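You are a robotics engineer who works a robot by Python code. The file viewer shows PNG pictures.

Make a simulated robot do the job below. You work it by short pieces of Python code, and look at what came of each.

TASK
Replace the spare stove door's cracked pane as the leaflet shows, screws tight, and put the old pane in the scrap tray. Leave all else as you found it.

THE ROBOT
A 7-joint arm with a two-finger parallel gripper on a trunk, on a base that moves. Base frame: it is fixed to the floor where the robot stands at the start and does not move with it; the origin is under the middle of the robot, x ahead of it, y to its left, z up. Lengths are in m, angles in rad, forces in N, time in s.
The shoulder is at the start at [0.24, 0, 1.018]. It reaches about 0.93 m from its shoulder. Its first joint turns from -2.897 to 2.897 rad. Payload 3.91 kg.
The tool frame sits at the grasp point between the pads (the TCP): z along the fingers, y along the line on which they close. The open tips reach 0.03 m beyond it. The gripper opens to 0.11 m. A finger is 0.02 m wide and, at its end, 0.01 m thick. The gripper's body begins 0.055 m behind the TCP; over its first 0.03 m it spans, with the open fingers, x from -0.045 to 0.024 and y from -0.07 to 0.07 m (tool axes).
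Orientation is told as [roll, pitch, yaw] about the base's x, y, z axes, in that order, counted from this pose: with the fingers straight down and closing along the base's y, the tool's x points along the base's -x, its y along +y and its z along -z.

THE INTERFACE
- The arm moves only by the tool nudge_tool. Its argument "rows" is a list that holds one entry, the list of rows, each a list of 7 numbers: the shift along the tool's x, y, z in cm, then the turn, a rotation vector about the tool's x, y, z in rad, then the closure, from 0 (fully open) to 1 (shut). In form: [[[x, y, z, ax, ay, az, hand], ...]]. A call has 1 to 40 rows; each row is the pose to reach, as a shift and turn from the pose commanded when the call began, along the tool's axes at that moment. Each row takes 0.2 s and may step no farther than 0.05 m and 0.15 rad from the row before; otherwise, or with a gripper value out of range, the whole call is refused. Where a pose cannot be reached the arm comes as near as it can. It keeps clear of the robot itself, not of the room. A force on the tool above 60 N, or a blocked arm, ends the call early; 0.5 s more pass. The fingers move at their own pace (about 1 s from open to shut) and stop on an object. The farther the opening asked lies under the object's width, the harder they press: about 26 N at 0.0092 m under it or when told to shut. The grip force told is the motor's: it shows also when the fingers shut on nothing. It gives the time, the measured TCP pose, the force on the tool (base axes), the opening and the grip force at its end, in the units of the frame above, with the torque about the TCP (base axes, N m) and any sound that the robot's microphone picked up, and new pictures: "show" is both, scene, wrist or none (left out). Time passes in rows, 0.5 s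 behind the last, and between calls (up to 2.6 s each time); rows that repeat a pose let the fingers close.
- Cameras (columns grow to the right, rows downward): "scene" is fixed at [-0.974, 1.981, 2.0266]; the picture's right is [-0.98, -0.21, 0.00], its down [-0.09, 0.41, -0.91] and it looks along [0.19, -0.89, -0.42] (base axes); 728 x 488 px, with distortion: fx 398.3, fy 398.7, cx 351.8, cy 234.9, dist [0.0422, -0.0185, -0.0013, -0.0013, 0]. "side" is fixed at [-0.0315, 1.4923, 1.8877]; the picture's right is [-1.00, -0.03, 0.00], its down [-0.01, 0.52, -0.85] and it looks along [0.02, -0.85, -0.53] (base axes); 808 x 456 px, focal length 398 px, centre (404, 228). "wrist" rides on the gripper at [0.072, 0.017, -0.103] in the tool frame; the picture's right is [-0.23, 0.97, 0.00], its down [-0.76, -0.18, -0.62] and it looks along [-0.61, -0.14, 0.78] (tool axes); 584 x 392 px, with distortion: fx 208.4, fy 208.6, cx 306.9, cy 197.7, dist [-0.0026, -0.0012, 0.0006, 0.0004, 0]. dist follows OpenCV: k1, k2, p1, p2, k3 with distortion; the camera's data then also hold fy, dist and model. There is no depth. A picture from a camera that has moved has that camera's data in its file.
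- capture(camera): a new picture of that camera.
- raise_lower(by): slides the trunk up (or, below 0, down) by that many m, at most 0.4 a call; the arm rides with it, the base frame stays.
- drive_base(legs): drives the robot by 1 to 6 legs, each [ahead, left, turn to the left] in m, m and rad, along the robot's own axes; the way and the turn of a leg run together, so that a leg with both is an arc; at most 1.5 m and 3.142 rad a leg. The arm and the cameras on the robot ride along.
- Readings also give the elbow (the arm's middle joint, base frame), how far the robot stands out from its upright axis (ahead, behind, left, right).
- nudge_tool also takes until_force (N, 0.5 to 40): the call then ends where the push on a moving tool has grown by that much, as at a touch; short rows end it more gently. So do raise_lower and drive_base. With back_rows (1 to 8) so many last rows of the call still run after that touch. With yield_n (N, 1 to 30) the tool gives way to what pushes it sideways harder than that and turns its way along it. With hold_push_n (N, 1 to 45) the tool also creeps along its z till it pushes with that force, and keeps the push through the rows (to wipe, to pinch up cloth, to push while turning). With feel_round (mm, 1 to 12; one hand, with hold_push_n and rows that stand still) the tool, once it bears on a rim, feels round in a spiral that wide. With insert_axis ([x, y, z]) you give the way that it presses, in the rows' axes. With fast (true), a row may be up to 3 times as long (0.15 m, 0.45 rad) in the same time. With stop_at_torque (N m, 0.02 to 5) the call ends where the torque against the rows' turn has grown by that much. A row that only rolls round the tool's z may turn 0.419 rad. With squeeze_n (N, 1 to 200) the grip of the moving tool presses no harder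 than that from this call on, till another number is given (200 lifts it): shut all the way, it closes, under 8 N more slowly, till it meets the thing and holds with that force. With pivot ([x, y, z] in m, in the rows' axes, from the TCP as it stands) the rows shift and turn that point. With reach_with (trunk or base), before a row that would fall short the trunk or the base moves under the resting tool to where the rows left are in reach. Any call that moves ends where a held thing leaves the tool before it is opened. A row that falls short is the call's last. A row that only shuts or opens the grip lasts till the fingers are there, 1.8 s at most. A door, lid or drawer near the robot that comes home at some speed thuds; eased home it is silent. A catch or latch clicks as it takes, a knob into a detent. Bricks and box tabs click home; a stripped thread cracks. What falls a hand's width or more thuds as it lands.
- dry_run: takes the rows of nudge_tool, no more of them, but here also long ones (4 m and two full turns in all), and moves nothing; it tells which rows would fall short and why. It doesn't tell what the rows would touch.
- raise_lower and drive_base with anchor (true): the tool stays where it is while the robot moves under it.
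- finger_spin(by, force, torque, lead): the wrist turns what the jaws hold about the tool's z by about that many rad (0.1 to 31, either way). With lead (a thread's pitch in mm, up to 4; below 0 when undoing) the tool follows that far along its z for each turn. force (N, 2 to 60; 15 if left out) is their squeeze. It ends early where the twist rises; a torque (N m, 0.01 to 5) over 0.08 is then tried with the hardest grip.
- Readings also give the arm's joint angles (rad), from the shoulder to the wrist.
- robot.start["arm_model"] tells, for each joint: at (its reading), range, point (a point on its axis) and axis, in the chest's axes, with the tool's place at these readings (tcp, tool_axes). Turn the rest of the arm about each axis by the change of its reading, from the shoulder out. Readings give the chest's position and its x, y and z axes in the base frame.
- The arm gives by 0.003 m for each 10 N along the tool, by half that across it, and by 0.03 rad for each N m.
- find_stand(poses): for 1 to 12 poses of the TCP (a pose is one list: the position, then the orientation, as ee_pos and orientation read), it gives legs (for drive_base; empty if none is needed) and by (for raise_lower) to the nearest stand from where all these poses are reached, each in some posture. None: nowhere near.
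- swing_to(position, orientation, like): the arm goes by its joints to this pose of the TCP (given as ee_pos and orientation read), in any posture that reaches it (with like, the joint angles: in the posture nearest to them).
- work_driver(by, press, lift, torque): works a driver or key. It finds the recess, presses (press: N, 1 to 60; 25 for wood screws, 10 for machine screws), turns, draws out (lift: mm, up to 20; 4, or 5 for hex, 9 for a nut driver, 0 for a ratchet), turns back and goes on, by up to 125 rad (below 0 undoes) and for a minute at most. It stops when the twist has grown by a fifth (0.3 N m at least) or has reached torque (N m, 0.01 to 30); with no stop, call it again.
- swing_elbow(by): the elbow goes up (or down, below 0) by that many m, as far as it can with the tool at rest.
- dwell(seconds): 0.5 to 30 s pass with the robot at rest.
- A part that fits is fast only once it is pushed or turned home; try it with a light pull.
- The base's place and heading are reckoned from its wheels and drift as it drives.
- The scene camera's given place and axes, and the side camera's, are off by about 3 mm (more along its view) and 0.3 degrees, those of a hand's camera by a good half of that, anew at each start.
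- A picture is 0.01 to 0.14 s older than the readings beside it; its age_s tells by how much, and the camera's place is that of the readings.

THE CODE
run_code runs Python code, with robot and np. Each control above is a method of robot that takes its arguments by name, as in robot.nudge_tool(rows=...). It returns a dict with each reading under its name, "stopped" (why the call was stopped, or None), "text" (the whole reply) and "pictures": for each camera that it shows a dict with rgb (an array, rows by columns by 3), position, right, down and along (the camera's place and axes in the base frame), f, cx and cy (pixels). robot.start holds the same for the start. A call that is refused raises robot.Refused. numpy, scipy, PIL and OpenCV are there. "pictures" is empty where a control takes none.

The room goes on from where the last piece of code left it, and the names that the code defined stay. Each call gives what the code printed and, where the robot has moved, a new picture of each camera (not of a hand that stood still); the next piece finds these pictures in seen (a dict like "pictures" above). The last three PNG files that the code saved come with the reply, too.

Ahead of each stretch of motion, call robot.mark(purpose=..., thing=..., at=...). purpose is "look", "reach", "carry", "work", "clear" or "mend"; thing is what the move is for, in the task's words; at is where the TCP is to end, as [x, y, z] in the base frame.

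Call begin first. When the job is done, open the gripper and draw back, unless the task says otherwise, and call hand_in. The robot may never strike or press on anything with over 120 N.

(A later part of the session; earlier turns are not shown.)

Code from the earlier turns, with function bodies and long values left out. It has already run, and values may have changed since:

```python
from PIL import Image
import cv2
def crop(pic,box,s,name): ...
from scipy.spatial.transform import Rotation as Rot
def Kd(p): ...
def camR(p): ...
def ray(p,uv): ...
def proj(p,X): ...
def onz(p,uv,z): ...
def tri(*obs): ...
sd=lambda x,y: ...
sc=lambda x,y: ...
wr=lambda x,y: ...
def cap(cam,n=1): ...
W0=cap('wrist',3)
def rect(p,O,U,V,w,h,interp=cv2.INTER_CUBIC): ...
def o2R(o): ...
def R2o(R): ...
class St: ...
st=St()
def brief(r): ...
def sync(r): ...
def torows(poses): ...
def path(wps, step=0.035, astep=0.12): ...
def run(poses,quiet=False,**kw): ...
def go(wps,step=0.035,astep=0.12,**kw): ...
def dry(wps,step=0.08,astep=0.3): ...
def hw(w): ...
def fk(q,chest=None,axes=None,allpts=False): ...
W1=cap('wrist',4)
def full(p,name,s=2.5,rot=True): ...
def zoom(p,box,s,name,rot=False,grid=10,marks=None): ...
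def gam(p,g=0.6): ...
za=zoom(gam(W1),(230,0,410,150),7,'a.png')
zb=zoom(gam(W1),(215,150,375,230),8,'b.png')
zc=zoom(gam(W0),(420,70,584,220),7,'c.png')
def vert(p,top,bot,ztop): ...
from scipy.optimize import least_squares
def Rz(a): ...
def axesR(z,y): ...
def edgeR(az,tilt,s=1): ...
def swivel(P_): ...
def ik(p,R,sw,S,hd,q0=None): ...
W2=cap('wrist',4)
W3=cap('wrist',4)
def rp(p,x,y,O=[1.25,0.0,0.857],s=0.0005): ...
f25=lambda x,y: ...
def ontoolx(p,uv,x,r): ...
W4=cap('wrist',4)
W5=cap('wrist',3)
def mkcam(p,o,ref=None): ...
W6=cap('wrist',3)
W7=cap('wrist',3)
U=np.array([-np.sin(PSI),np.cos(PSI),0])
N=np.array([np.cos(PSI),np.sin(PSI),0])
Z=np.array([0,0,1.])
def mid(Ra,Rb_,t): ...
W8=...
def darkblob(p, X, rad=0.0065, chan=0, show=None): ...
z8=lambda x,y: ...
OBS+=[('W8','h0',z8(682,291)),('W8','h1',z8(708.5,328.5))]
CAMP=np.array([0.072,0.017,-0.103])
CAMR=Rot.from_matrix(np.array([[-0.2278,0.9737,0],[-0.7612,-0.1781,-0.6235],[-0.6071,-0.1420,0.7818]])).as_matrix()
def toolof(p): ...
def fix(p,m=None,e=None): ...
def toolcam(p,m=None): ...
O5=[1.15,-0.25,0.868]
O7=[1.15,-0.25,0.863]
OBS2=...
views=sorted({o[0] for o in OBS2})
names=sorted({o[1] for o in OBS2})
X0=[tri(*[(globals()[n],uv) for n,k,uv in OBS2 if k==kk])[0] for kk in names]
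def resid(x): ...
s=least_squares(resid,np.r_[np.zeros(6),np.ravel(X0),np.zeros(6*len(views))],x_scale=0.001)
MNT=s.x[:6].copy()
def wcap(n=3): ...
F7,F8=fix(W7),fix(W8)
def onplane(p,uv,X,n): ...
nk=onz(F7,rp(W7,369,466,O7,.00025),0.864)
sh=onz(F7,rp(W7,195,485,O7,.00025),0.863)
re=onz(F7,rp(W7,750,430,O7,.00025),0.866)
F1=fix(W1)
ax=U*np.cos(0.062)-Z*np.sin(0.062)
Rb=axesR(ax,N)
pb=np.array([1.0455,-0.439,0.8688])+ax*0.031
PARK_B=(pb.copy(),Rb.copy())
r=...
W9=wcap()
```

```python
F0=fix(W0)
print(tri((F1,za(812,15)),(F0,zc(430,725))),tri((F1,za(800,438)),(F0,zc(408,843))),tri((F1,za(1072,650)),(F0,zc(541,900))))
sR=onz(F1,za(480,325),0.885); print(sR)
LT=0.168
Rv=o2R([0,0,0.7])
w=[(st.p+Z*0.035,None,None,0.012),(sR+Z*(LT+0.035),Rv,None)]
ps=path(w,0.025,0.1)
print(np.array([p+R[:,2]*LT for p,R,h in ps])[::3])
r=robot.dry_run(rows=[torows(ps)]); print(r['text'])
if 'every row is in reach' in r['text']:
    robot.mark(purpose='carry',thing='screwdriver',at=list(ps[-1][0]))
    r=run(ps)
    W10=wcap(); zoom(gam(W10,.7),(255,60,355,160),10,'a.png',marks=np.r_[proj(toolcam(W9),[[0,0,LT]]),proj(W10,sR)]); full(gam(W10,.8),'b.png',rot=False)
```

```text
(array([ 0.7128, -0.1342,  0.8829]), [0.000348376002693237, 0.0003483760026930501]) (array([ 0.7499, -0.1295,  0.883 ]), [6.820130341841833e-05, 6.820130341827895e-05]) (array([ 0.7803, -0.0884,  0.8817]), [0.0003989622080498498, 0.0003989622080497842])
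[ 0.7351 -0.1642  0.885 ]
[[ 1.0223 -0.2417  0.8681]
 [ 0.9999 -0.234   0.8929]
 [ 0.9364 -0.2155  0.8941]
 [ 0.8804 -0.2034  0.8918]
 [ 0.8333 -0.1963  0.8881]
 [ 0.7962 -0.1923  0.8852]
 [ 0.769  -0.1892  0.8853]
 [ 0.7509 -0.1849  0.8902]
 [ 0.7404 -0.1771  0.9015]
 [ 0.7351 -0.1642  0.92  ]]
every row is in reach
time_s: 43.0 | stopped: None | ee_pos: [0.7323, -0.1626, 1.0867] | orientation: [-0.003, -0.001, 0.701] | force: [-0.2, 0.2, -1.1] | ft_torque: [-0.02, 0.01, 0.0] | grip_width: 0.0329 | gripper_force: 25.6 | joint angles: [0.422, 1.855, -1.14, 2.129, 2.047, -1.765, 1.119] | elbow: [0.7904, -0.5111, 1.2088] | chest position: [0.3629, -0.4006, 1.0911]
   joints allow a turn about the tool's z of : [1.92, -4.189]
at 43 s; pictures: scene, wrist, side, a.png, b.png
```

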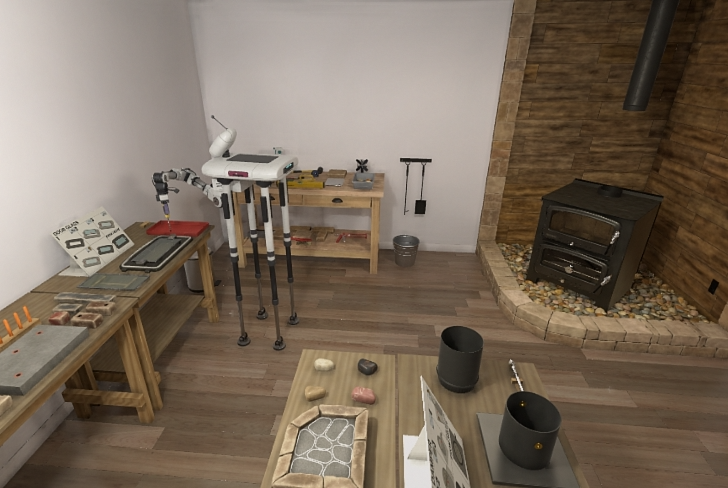

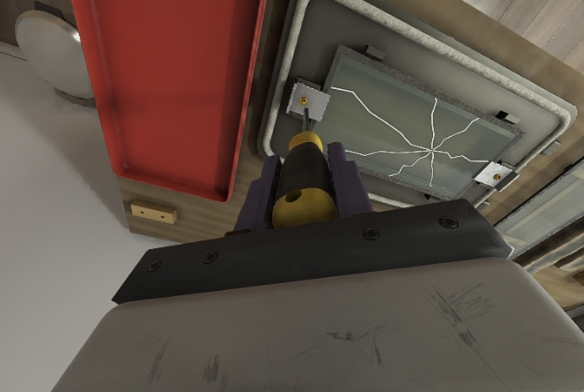

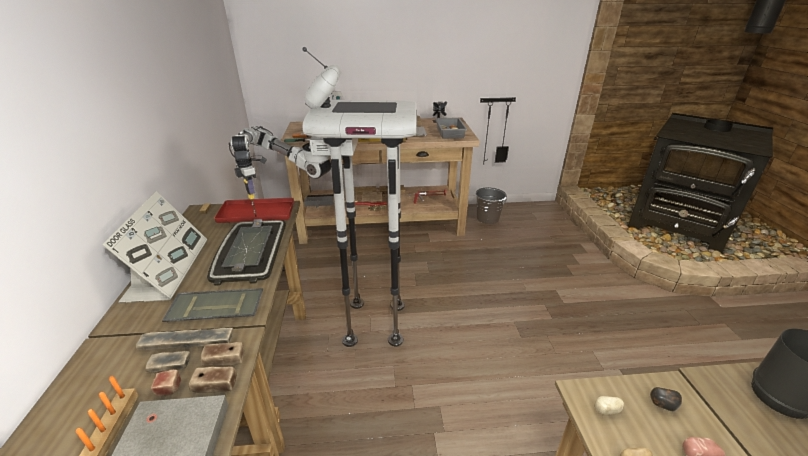

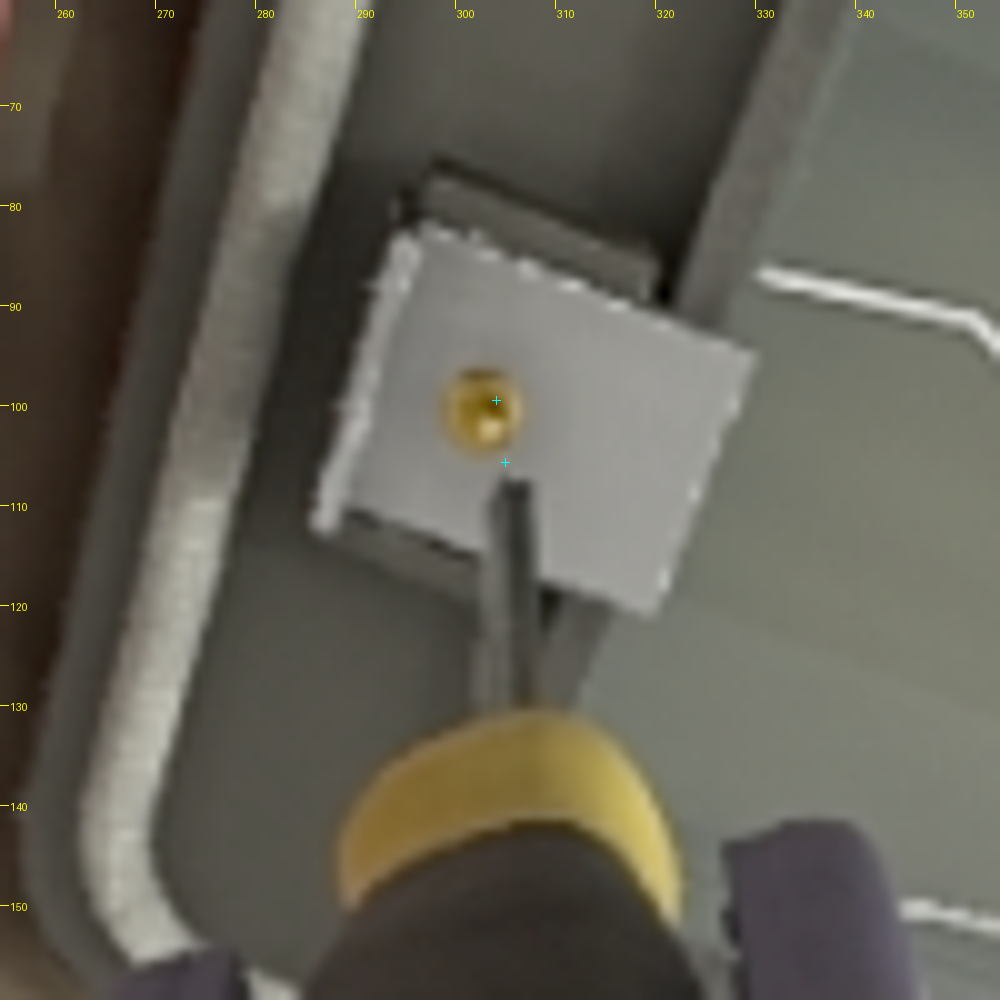

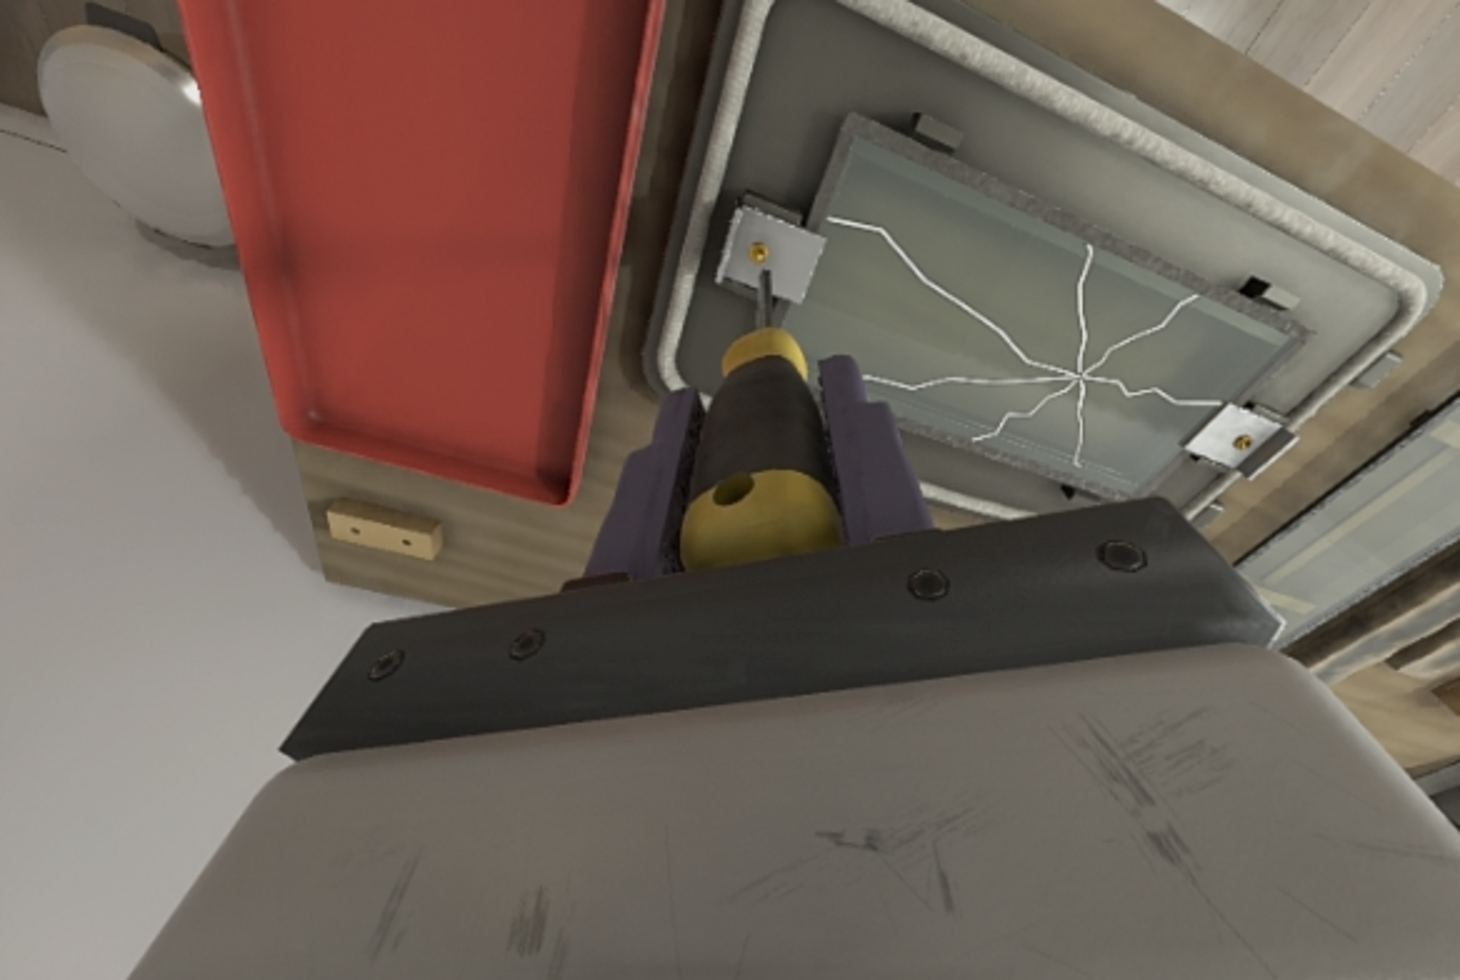

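```python
def brass(p,X,rad=0.012):
    X=np.array(X,float)
    for it in range(2):
        n=96; im=rect(p,X+[rad,rad,0],[0,-2*rad,0],[-2*rad,0,0],n,n,cv2.INTER_LINEAR).astype(float)
        s=(im[...,0]-im[...,2])/(im[...,0]+20); m=(s>0.5*np.percentile(s,97)).astype(np.uint8)
        c=max(cv2.findContours(m,cv2.RETR_EXTERNAL,cv2.CHAIN_APPROX_NONE)[0],key=cv2.contourArea); M=cv2.moments(cv2.convexHull(c))
        X=X+[rad-(M['m01']/M['m00']+.5)*2*rad/n,rad-(M['m10']/M['m00']+.5)*2*rad/n,0]
    return X,2*np.sqrt(M['m00']/np.pi)*2*rad/n
sR,d=brass(W10,[0.735,-0.164,0.885]); print(sR,d,brass(F1,[0.735,-0.164,0.885]))
sL,d=brass(W10,onz(W10,f25(1242,441),0.885)); print(sL,d,np.linalg.norm(sL-sR))
TIP=onz(toolcam(W10),(305.7,109.3),0.158); TIP[2]=0.163; print(TIP,W10['t']-st.p)
S3=cap('side',4); C3=cap('scene',4)
zoom(gam(S3,.8),(225,160,290,235),12,'b.png',marks=proj(S3,[W10['t'],W10['t']+W10['R']@TIP,sR]))
def tipnow(W): return W['t']+W['R']@TIP
tg=np.r_[sR[:2],0.894]; dlt=tg-tipnow(W10); print(dlt)
robot.mark(purpose='reach',thing='right screw',at=list(st.p+dlt))
r=go([(st.p+dlt,None,None,0.012)])
W11=wcap(); zoom(gam(W11,.7),(275,75,335,135),15,'a.png',marks=np.r_[proj(toolcam(W9),TIP),proj(W11,sR)]); print(tipnow(W11))
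```

```text
[ 0.7375 -0.1652  0.885 ] 0.010861565336859481 (array([ 0.7352, -0.1643,  0.885 ]), np.float64(0.011165039595842328))
[0.6926 0.1911 0.885 ] 0.011054013187924224 0.35915764706443953
[-0.0016  0.0005  0.163 ] [-0.0015  0.0013 -0.0009]
[ 0.0029 -0.0034 -0.0301]
time_s: 43.9 | stopped: None | ee_pos: [0.7383, -0.1664, 1.0573] | orientation: [0.003, 0.002, 0.699] | force: [-0.5, 0.5, -0.9] | ft_torque: [0.02, 0.02, 0.02] | grip_width: 0.0329 | gripper_force: 26.6 | joint angles: [0.438, 1.808, -1.194, 2.171, 1.986, -1.731, 1.117] | elbow: [0.7911, -0.5168, 1.1873] | chest position: [0.3633, -0.4009, 1.091]
   joints allow a turn about the tool's z of : [1.92, -4.189]
[ 0.737  -0.1646  0.8944]
at 44 s; pictures: scene, wrist, side, b.png, a.png
```

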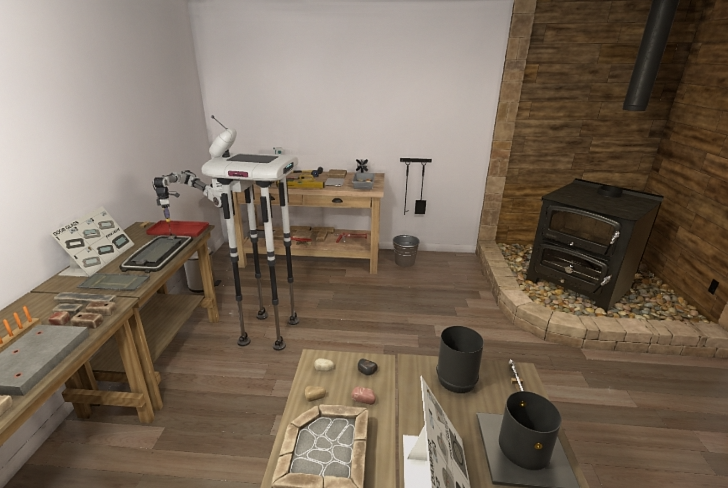

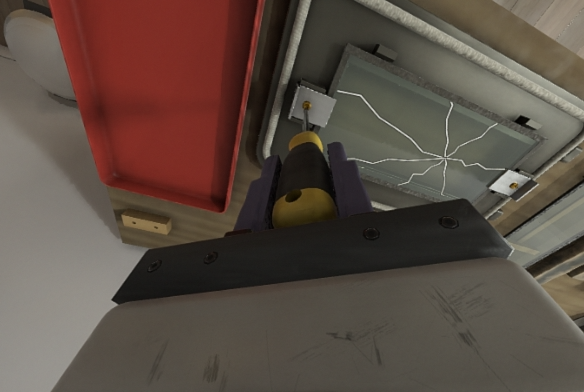

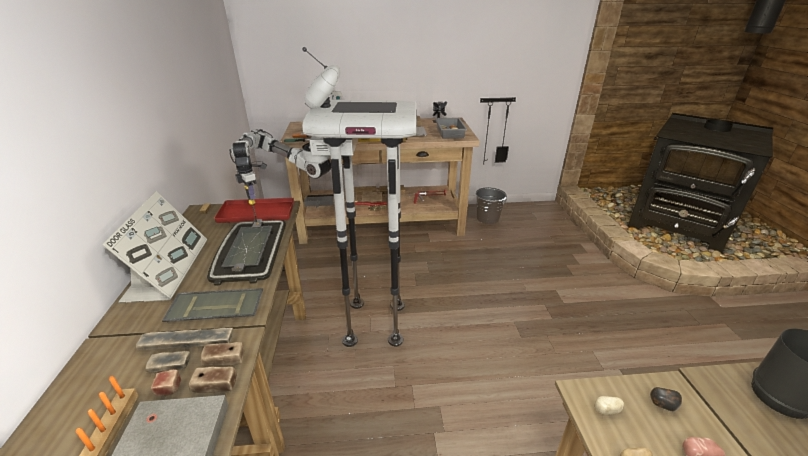

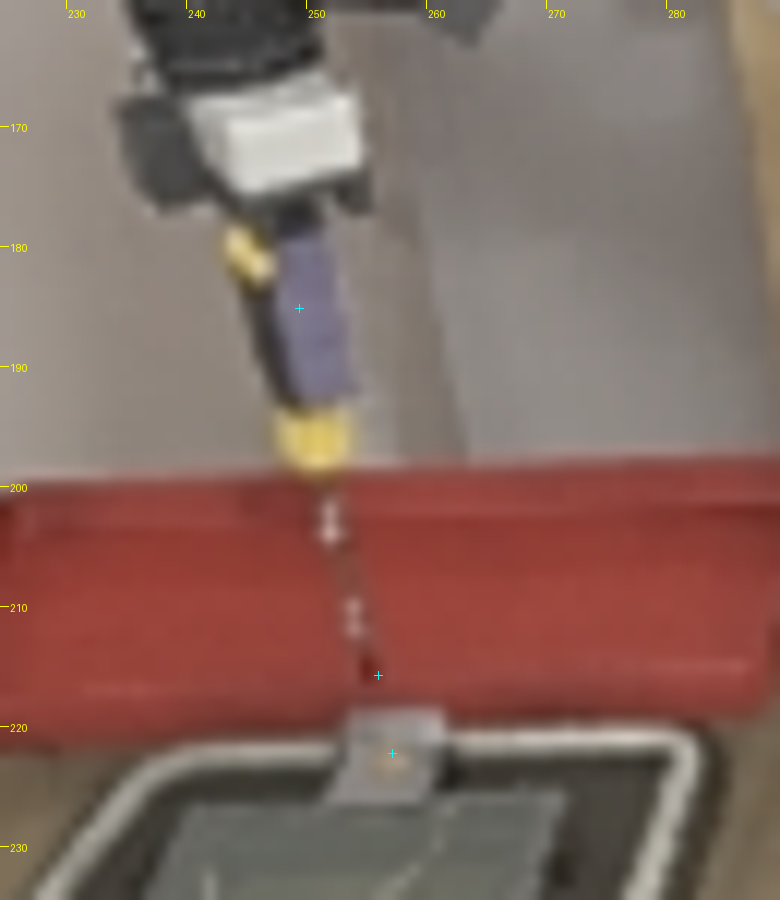

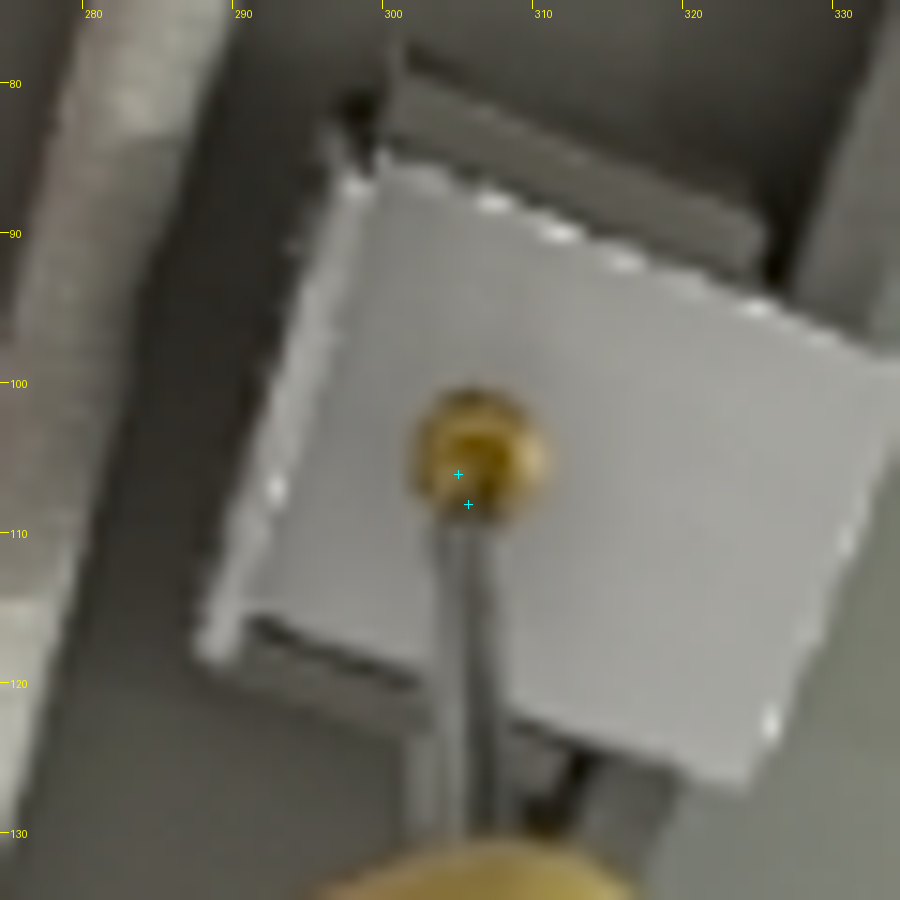

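```python
s_=onz(W11,(306.4,105.0),0.885); dlt=s_-tipnow(W11); dlt[2]=-0.001; print(s_,dlt)
r=go([(st.p+dlt,None,None)],quiet=True)
AIM_R=st.p.copy()
robot.mark(purpose='work',thing='right screw',at=list(st.p-Z*0.008))
r=robot.work_driver(by=-12.6,press=12,lift=4); sync(r); print(r['text'])
W12=wcap(); zoom(gam(W12,.7),(255,60,355,160),9,'a.png',marks=np.r_[proj(toolcam(W9),TIP),proj(W12,sR)]); print(tipnow(W12))
```

```text
[ 0.7355 -0.1644  0.885 ] [-0.0015  0.0002 -0.001 ]
time_s: 97.9
ee_pos: [0.7353, -0.1664, 1.052]
orientation: [0.0, 0.004, -0.326]
force: [0.3, -0.2, -0.5]
ft_torque: [0.0, 0.0, 0.01]
grip_width: 0.0329
gripper_force: 26.0
joint angles: [0.463, 1.88, -1.237, 2.176, 2.019, -1.653, 2.115]
elbow: [0.782, -0.5208, 1.2131]
trunk travel left (down, up): [-0.607, 0.076]
robot x, y, heading: [0.2229, -0.4024, 0.006]
stands out: [0.628, 0.34, 0.34, 0.34]
chest position: [0.3632, -0.4009, 1.091]
chest axes: [[1.0, 0.0028, 0.0], [-0.0028, 1.0, 0.0], [0.0, 0.0, 1.0]]
turned: -12.566
[ 0.7371 -0.1651  0.8892]
at 98 s; pictures: scene, wrist, side, a.png
```

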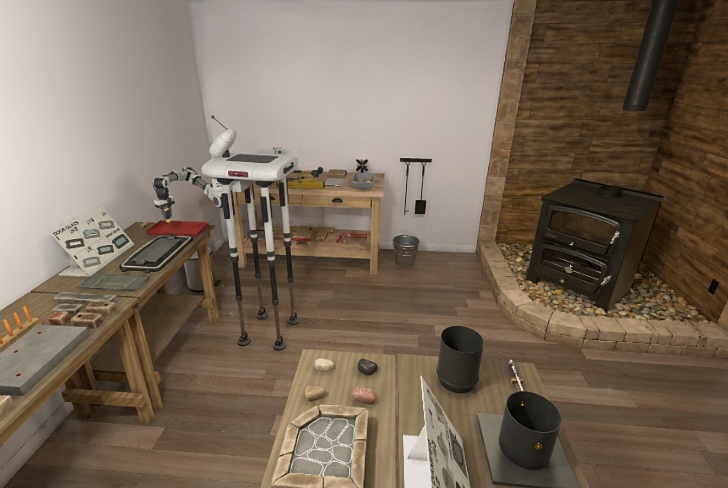

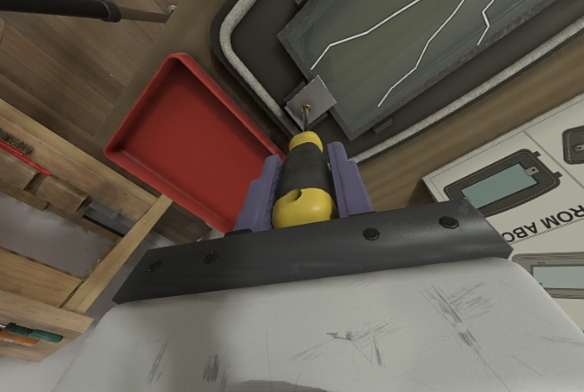

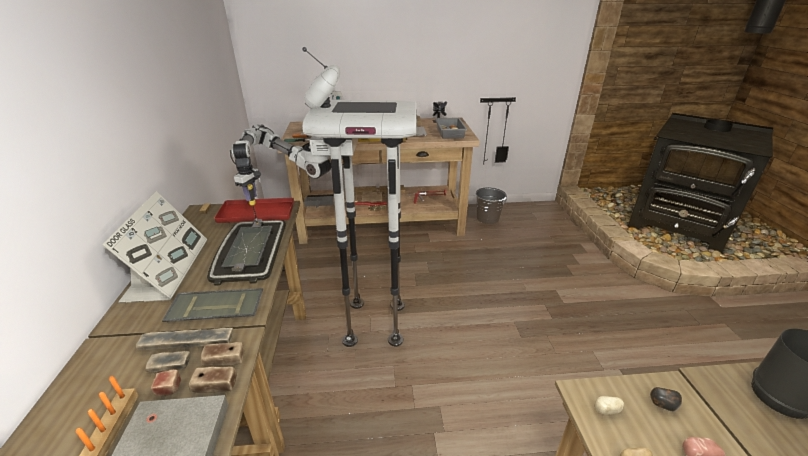

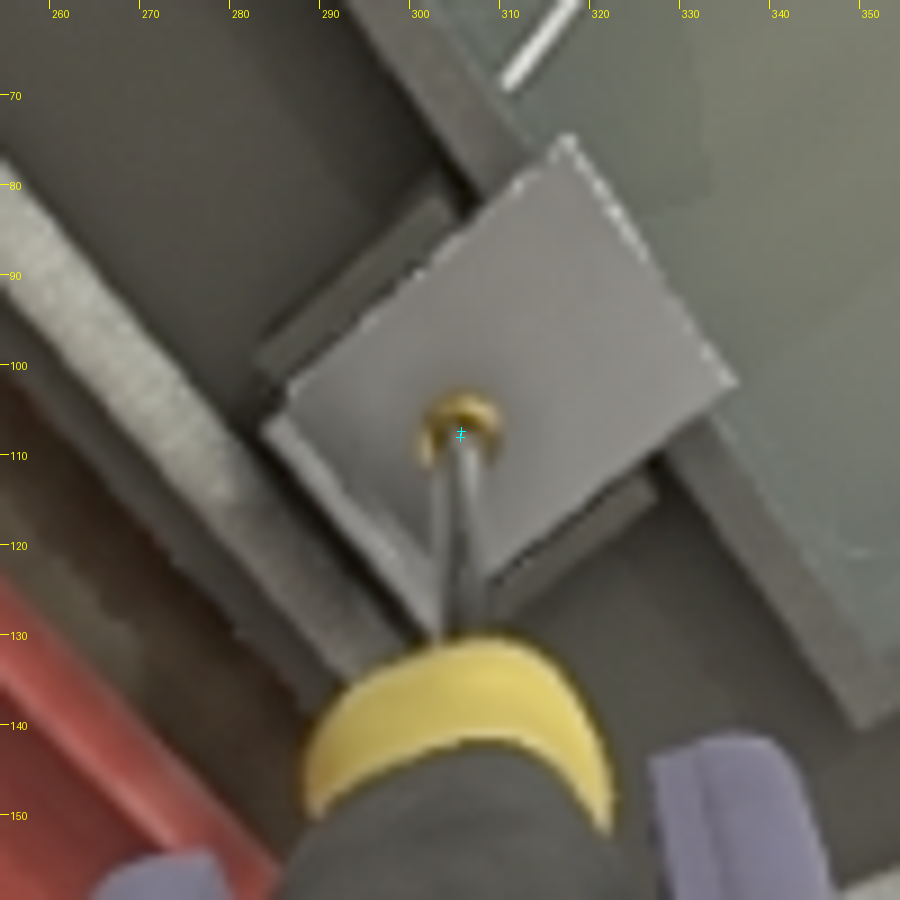

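```python
sR=np.array([0.7368,-0.165,0.885]); sL=np.array([0.694,0.190,0.885])
w=[(st.p+Z*0.012,None,None,0.006),(st.p+Z*0.035+U*0.02,None,None,0.02),(sL+Z*(0.163+0.035),Rv,None)]
r=dry(w,0.03,0.12)
if 'every row is in reach' in r['text']:
    robot.mark(purpose='reach',thing='left screw',at=list(sL+Z*0.171))
    r=go(w,0.03,0.12)
    W13=wcap(); sL,d=brass(W13,sL); print(sL,d,tipnow(W13))
    zoom(gam(W13,.7),(255,60,355,160),9,'a.png',marks=np.r_[proj(toolcam(W9),TIP),proj(W13,sL)])
    Image.fromarray(rect(gam(W13,.7),[1.0,0.62,0.875],[0,-0.7,0],[-0.5,0,0],1400,1000)).save('b.png')
```

```text
every row is in reach
time_s: 101.6 | stopped: None | ee_pos: [0.6947, 0.1899, 1.0845] | orientation: [-0.002, -0.01, 0.695] | force: [0.0, -0.1, -1.1] | ft_torque: [0.0, -0.03, -0.03] | grip_width: 0.0329 | gripper_force: 25.8 | joint angles: [-0.66, 1.881, -1.504, 1.019, 1.799, -1.785, 1.025] | elbow: [0.7128, -0.1624, 1.2048] | chest position: [0.3636, -0.4006, 1.0911]
   joints allow a turn about the tool's z of : [1.92, -4.014]
[0.6929 0.1905 0.885 ] 0.009955588421106902 [0.6976 0.1901 0.921 ]
at 102 s; pictures: scene, wrist, side, a.png, b.png
```

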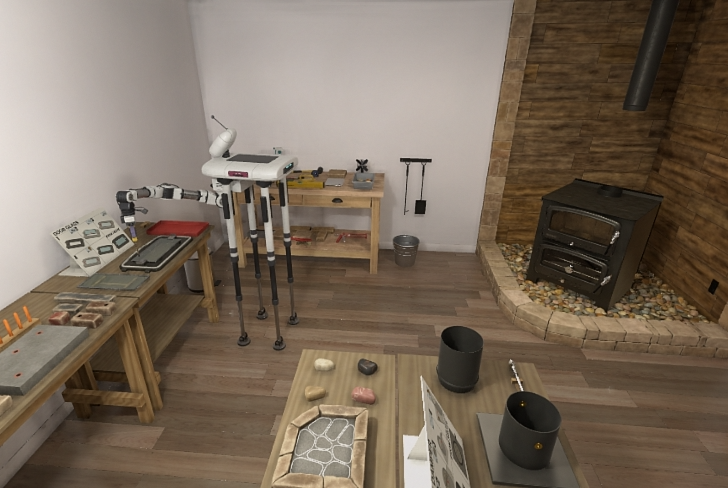

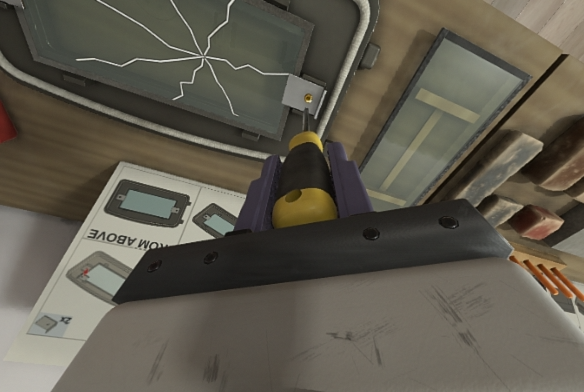

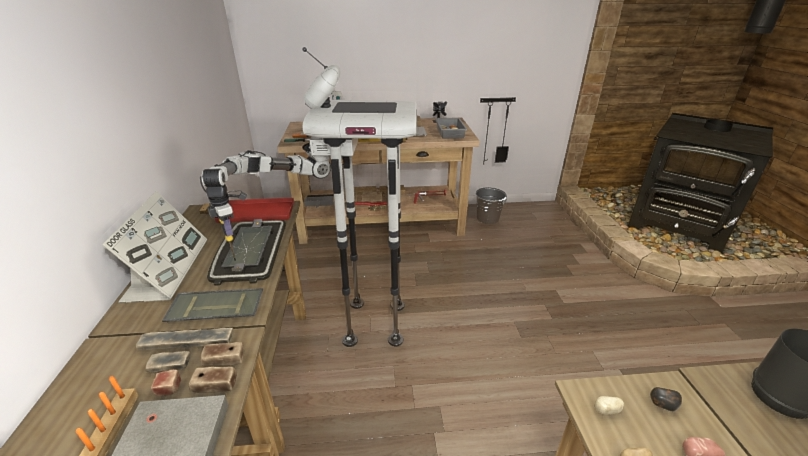

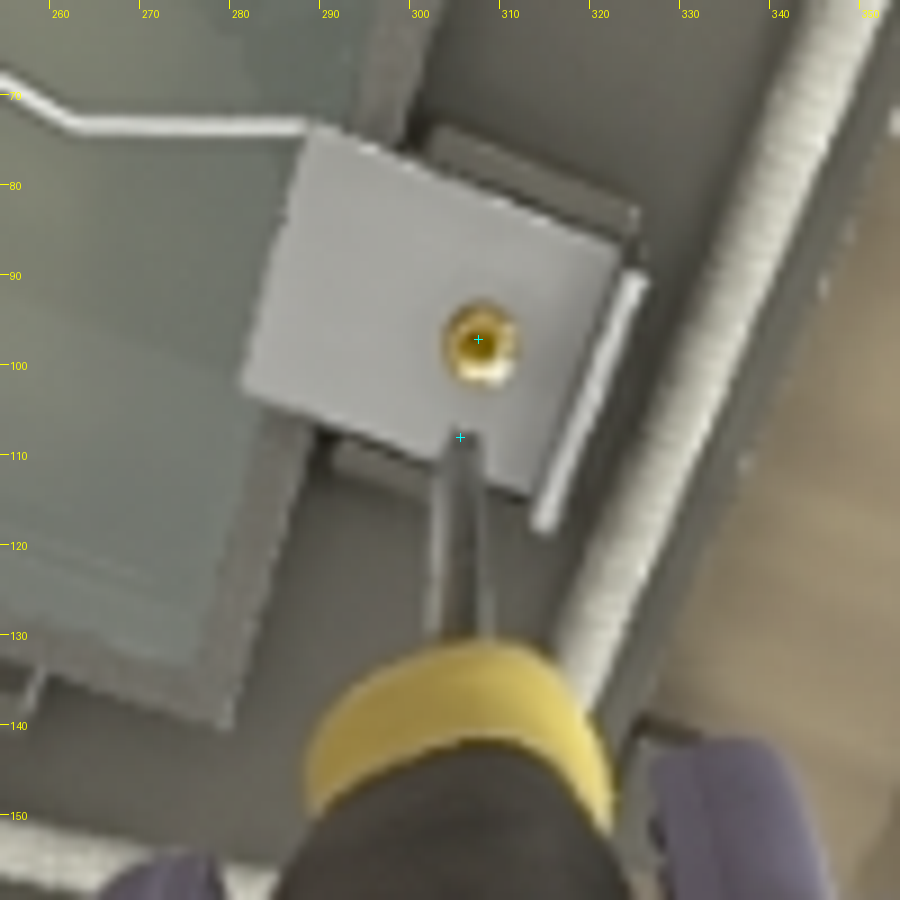

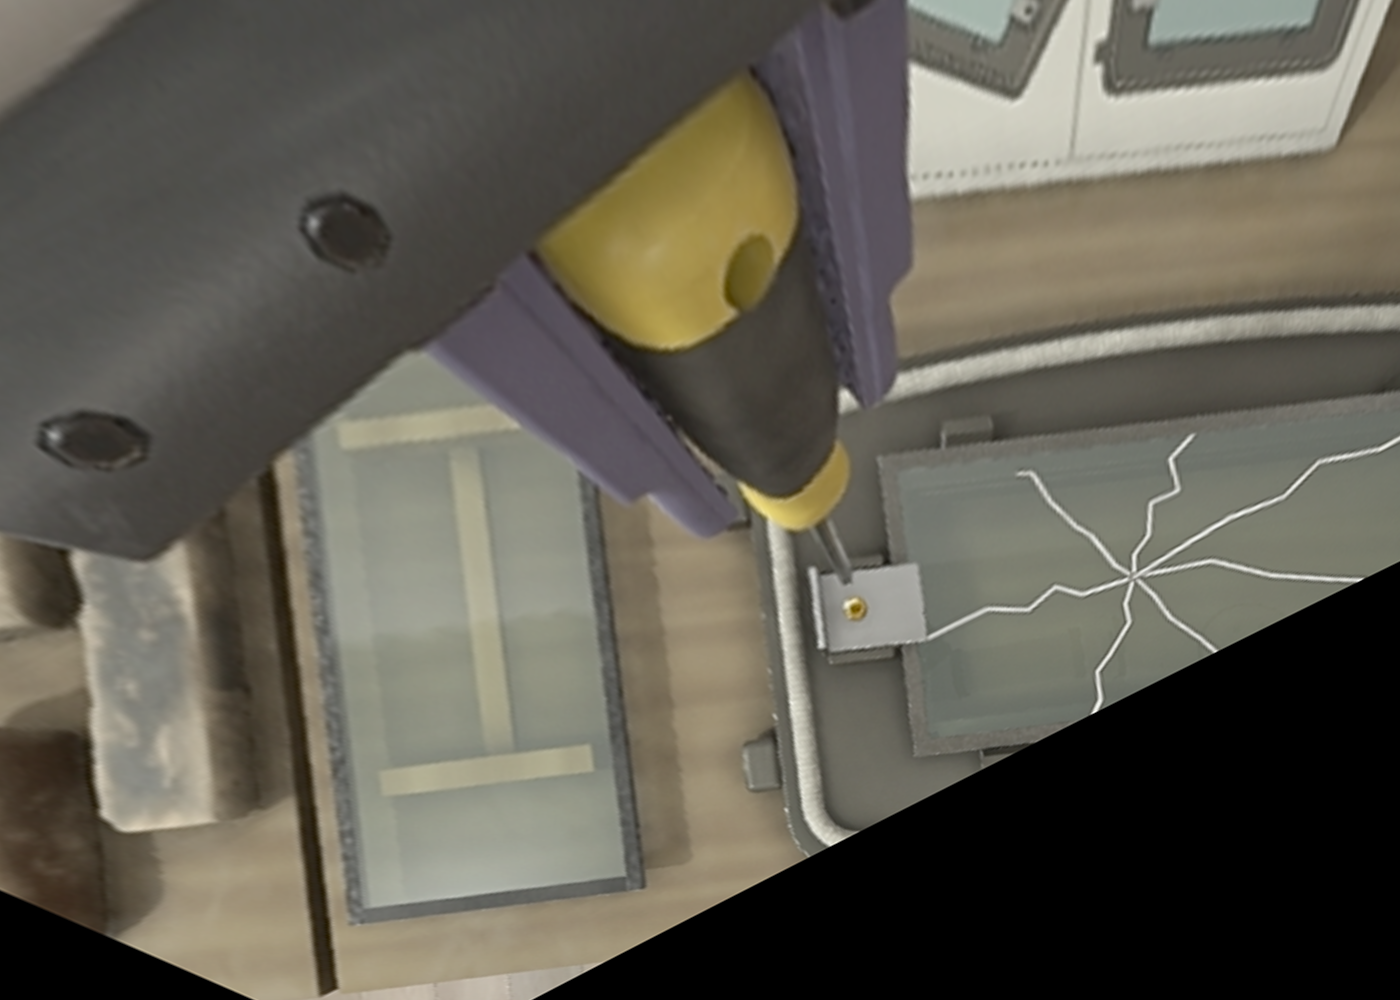

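```python
sL=onz(W13,(307.9,97.7),0.885); dlt=np.r_[sL[:2],0.893]-tipnow(W13); print(sL,dlt)
r=go([(st.p+dlt,None,None,0.012)])
W14=wcap(); t_=tipnow(W14); zoom(gam(W14,.7),(275,75,335,135),15,'a.png',marks=proj(W14,np.r_[t_[:2],0.885])); print(t_)
im=Image.fromarray(W13['rgb']).crop((0,150,260,380)).resize((1300,1150),Image.BICUBIC).rotate(180); im.save('b.png')
```

```text
[0.6933 0.1911 0.885 ] [-0.0043  0.001  -0.028 ]
time_s: 102.7 | stopped: None | ee_pos: [0.6915, 0.1904, 1.0579] | orientation: [0.001, -0.002, 0.697] | force: [0.5, -0.1, -1.3] | ft_torque: [0.02, 0.01, 0.02] | grip_width: 0.0329 | gripper_force: 26.2 | joint angles: [-0.648, 1.838, -1.506, 1.07, 1.777, -1.751, 1.049] | elbow: [0.7198, -0.1621, 1.1887] | chest position: [0.3636, -0.4004, 1.0912]
   joints allow a turn about the tool's z of : [1.92, -4.014]
[0.6916 0.1924 0.8942]
at 103 s; pictures: scene, wrist, side, a.png, b.png
```

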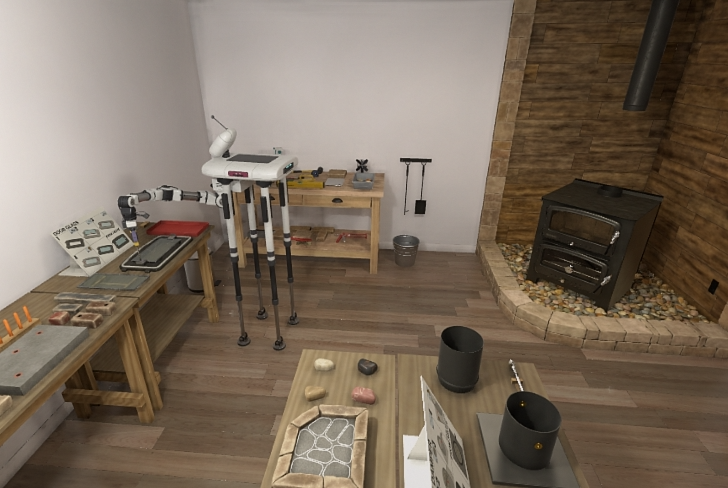

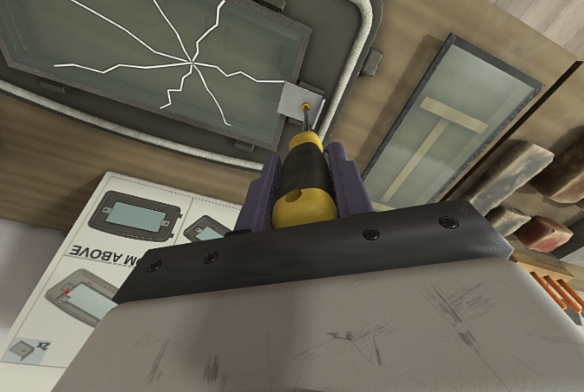

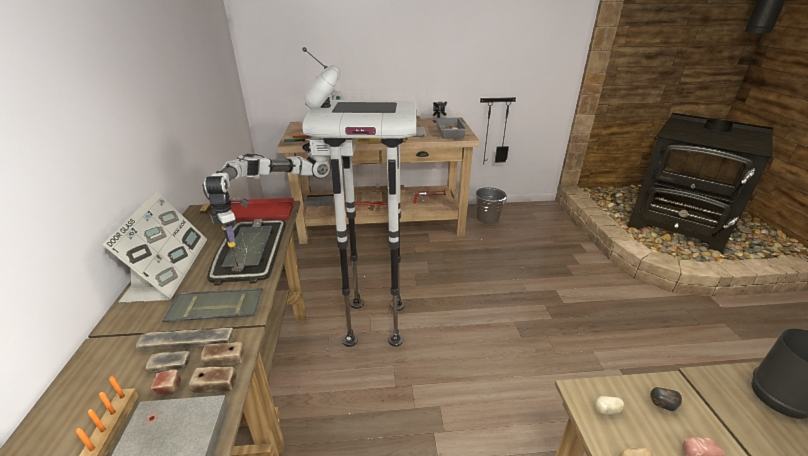

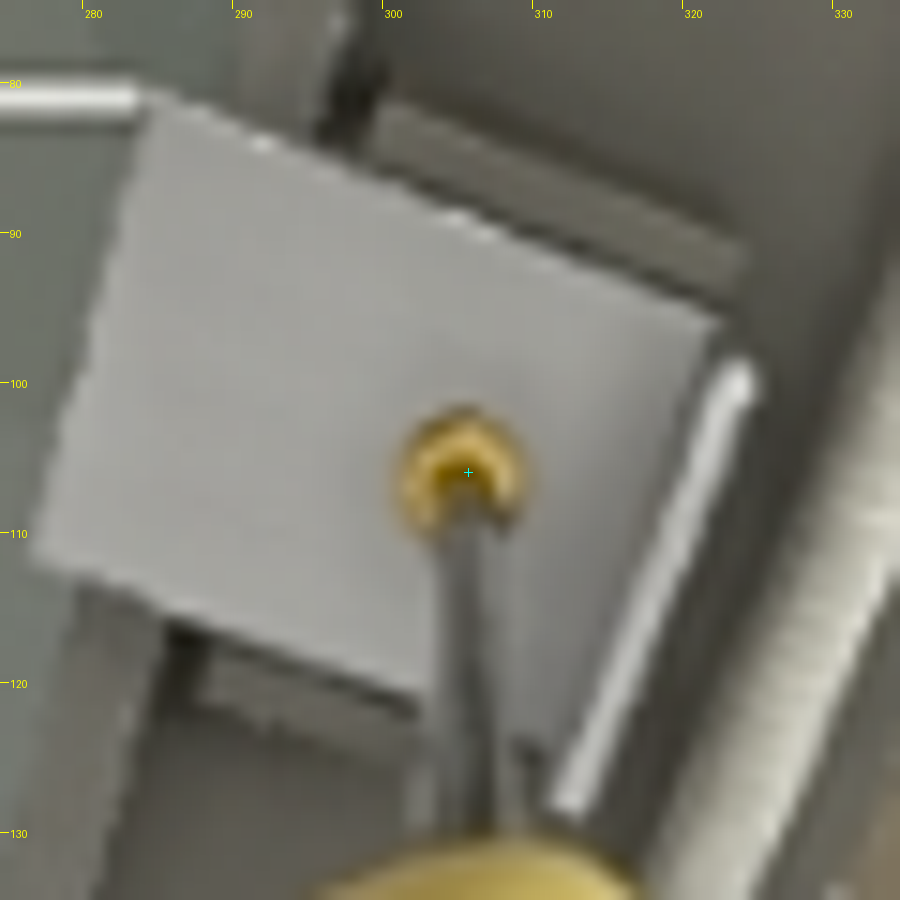

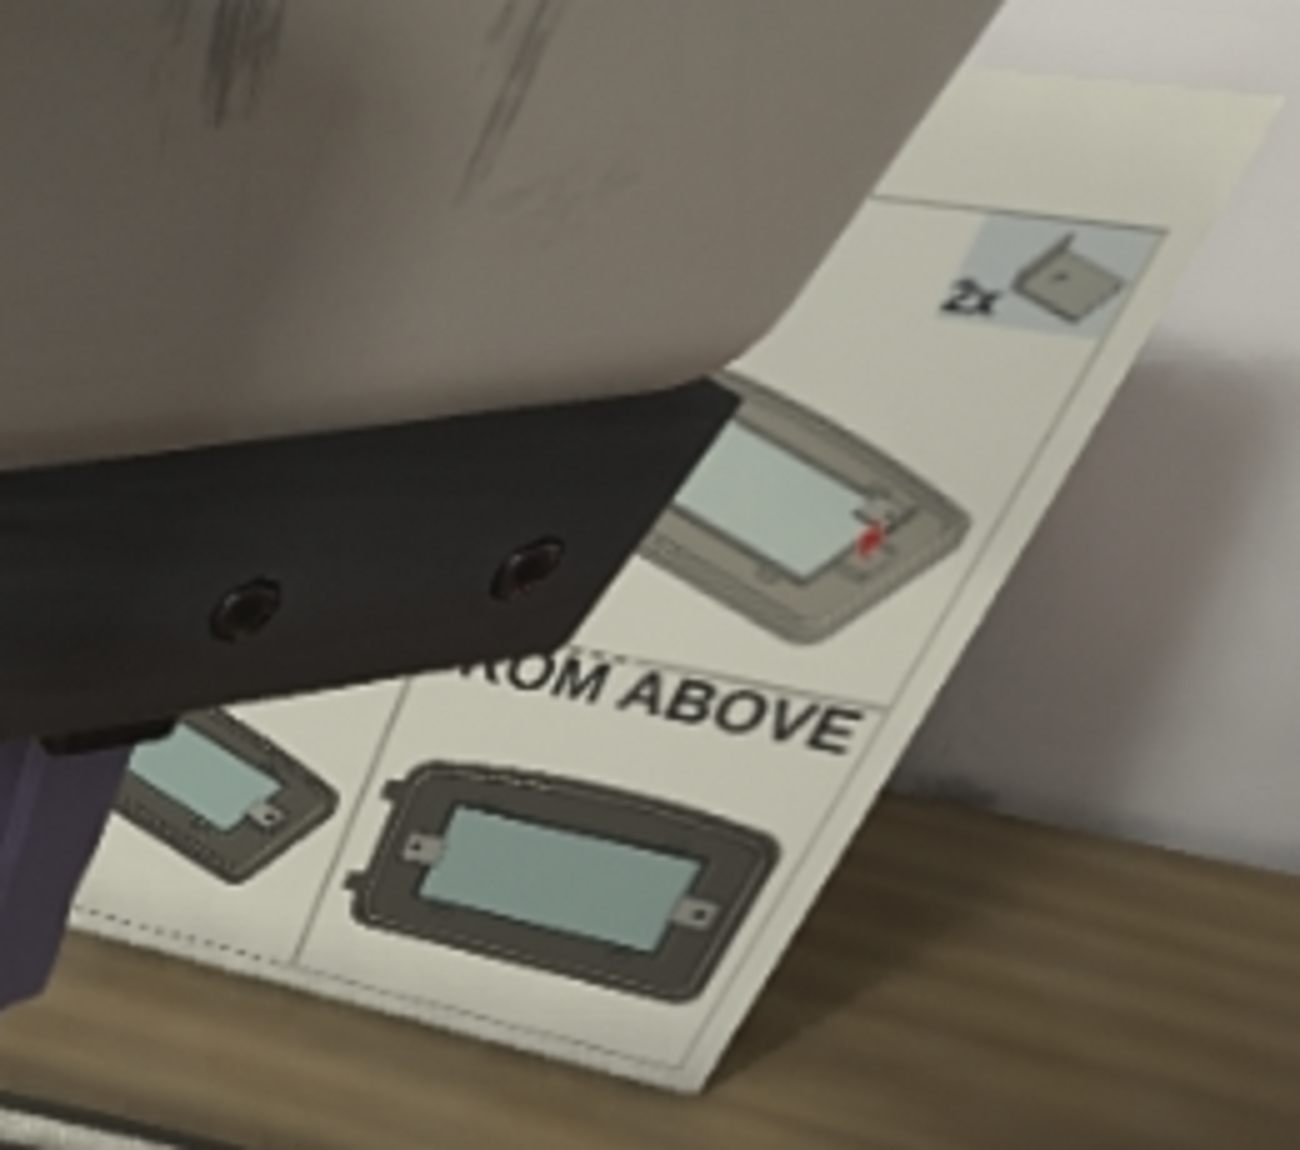

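```python
AIM_L=st.p.copy()
robot.mark(purpose='work',thing='left screw',at=list(st.p-Z*0.008))
r=robot.work_driver(by=-12.6,press=12,lift=4); sync(r); print(r['text'])
W15=wcap(); zoom(gam(W15,.7),(255,60,355,160),9,'a.png',marks=np.r_[proj(toolcam(W9),TIP),proj(W15,sL)]); print(tipnow(W15))
```

```text
time_s: 154.2
ee_pos: [0.6938, 0.1903, 1.05]
orientation: [0.002, -0.001, 1.253]
force: [0.1, 0.0, -2.4]
ft_torque: [0.0, 0.02, -0.02]
grip_width: 0.0329
gripper_force: 25.9
joint angles: [-0.653, 1.756, -1.384, 1.075, 1.651, -1.82, 0.506]
elbow: [0.7238, -0.1592, 1.1625]
trunk travel left (down, up): [-0.607, 0.076]
robot x, y, heading: [0.2229, -0.4024, 0.006]
stands out: [0.563, 0.34, 0.638, 0.34]
chest position: [0.3637, -0.4002, 1.0909]
chest axes: [[1.0, 0.0028, -0.0001], [-0.0028, 1.0, -0.0002], [0.0001, 0.0002, 1.0]]
turned: -12.584
[0.6921 0.1925 0.8881]
at 154 s; pictures: scene, wrist, side, a.png
```

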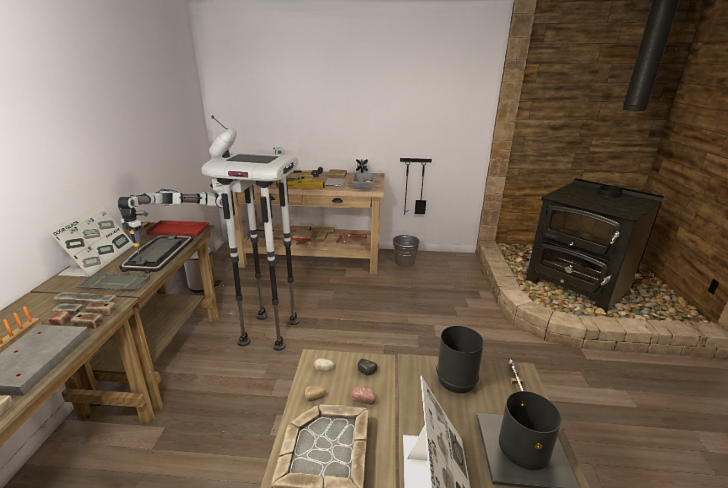

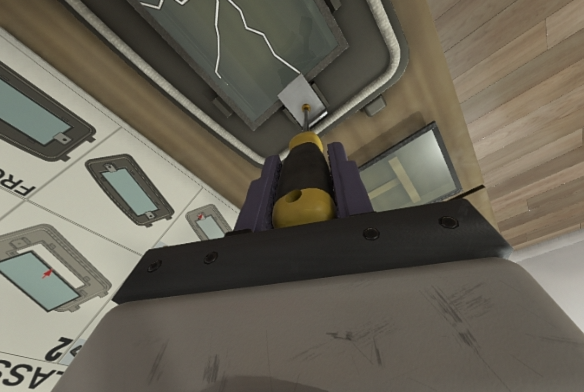

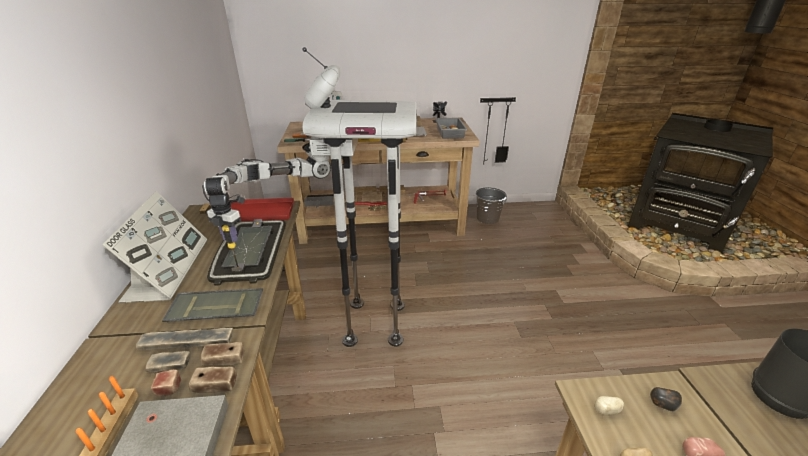

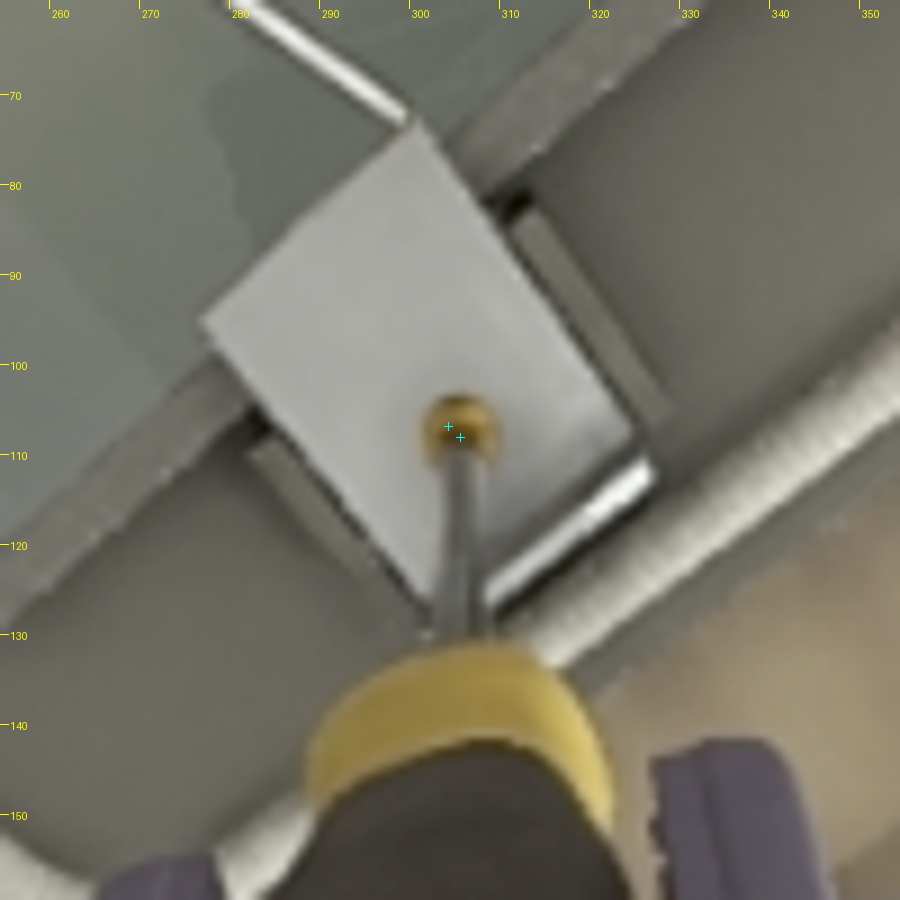

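```python
def smooth(ps,k=2,keep=2):
    P_=np.array([st.p]+[p for p,R,h in ps])
    for _ in range(k):
        Q=P_.copy(); Q[keep+1:-1]=(P_[keep:-2]+2*P_[keep+1:-1]+P_[keep+2:])/4; P_=Q
    return [(P_[i+1],R,h) for i,(p,R,h) in enumerate(ps)]
def ok(ps):
    n=int(np.ceil(len(ps)/39)); sub=ps[n-1::n]+([ps[-1]] if len(ps)%n else [])
    t=robot.dry_run(rows=[torows(sub)])['text']; print(t); return 'every row is in reach' in t
pb,Rb=PARK_B
v1=np.array([0.77,-0.16,1.10]); R1=o2R([0,0,0.2])
w=[(st.p+Z*0.012,None,None,0.006),(st.p+Z*0.045,None,None,0.02),(v1,R1,None),((v1+pb+Z*.04)/2+Z*0.04,mid(R1,Rb,.5),None),(pb+Z*0.04,Rb,None)]
ps=smooth(path(w,0.03,0.11)); T=np.array([p+R@TIP for p,R,h in ps]); print(len(ps),T[4:-3,2].min())
if ok(ps) and T[4:-3,2].min()>0.895:
    robot.mark(purpose='carry',thing='screwdriver',at=list(pb))
    r=run(ps)
```

```text
36 0.9067861443269432
every row is in reach
time_s: 161.9 | stopped: None | ee_pos: [1.0381, -0.4074, 0.907] | orientation: [0.035, 1.508, -1.421] | force: [-0.3, -0.7, -0.9] | ft_torque: [-0.07, -0.02, -0.01] | grip_width: 0.0329 | gripper_force: 26.3 | joint angles: [0.853, 1.056, -1.189, 1.066, 2.45, -1.588, 1.614] | elbow: [0.7029, -0.6215, 0.924] | chest position: [0.364, -0.3996, 1.0894]
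   joints allow a turn about the tool's z of : [1.571, -4.712]
at 162 s; pictures: scene, wrist, side
```

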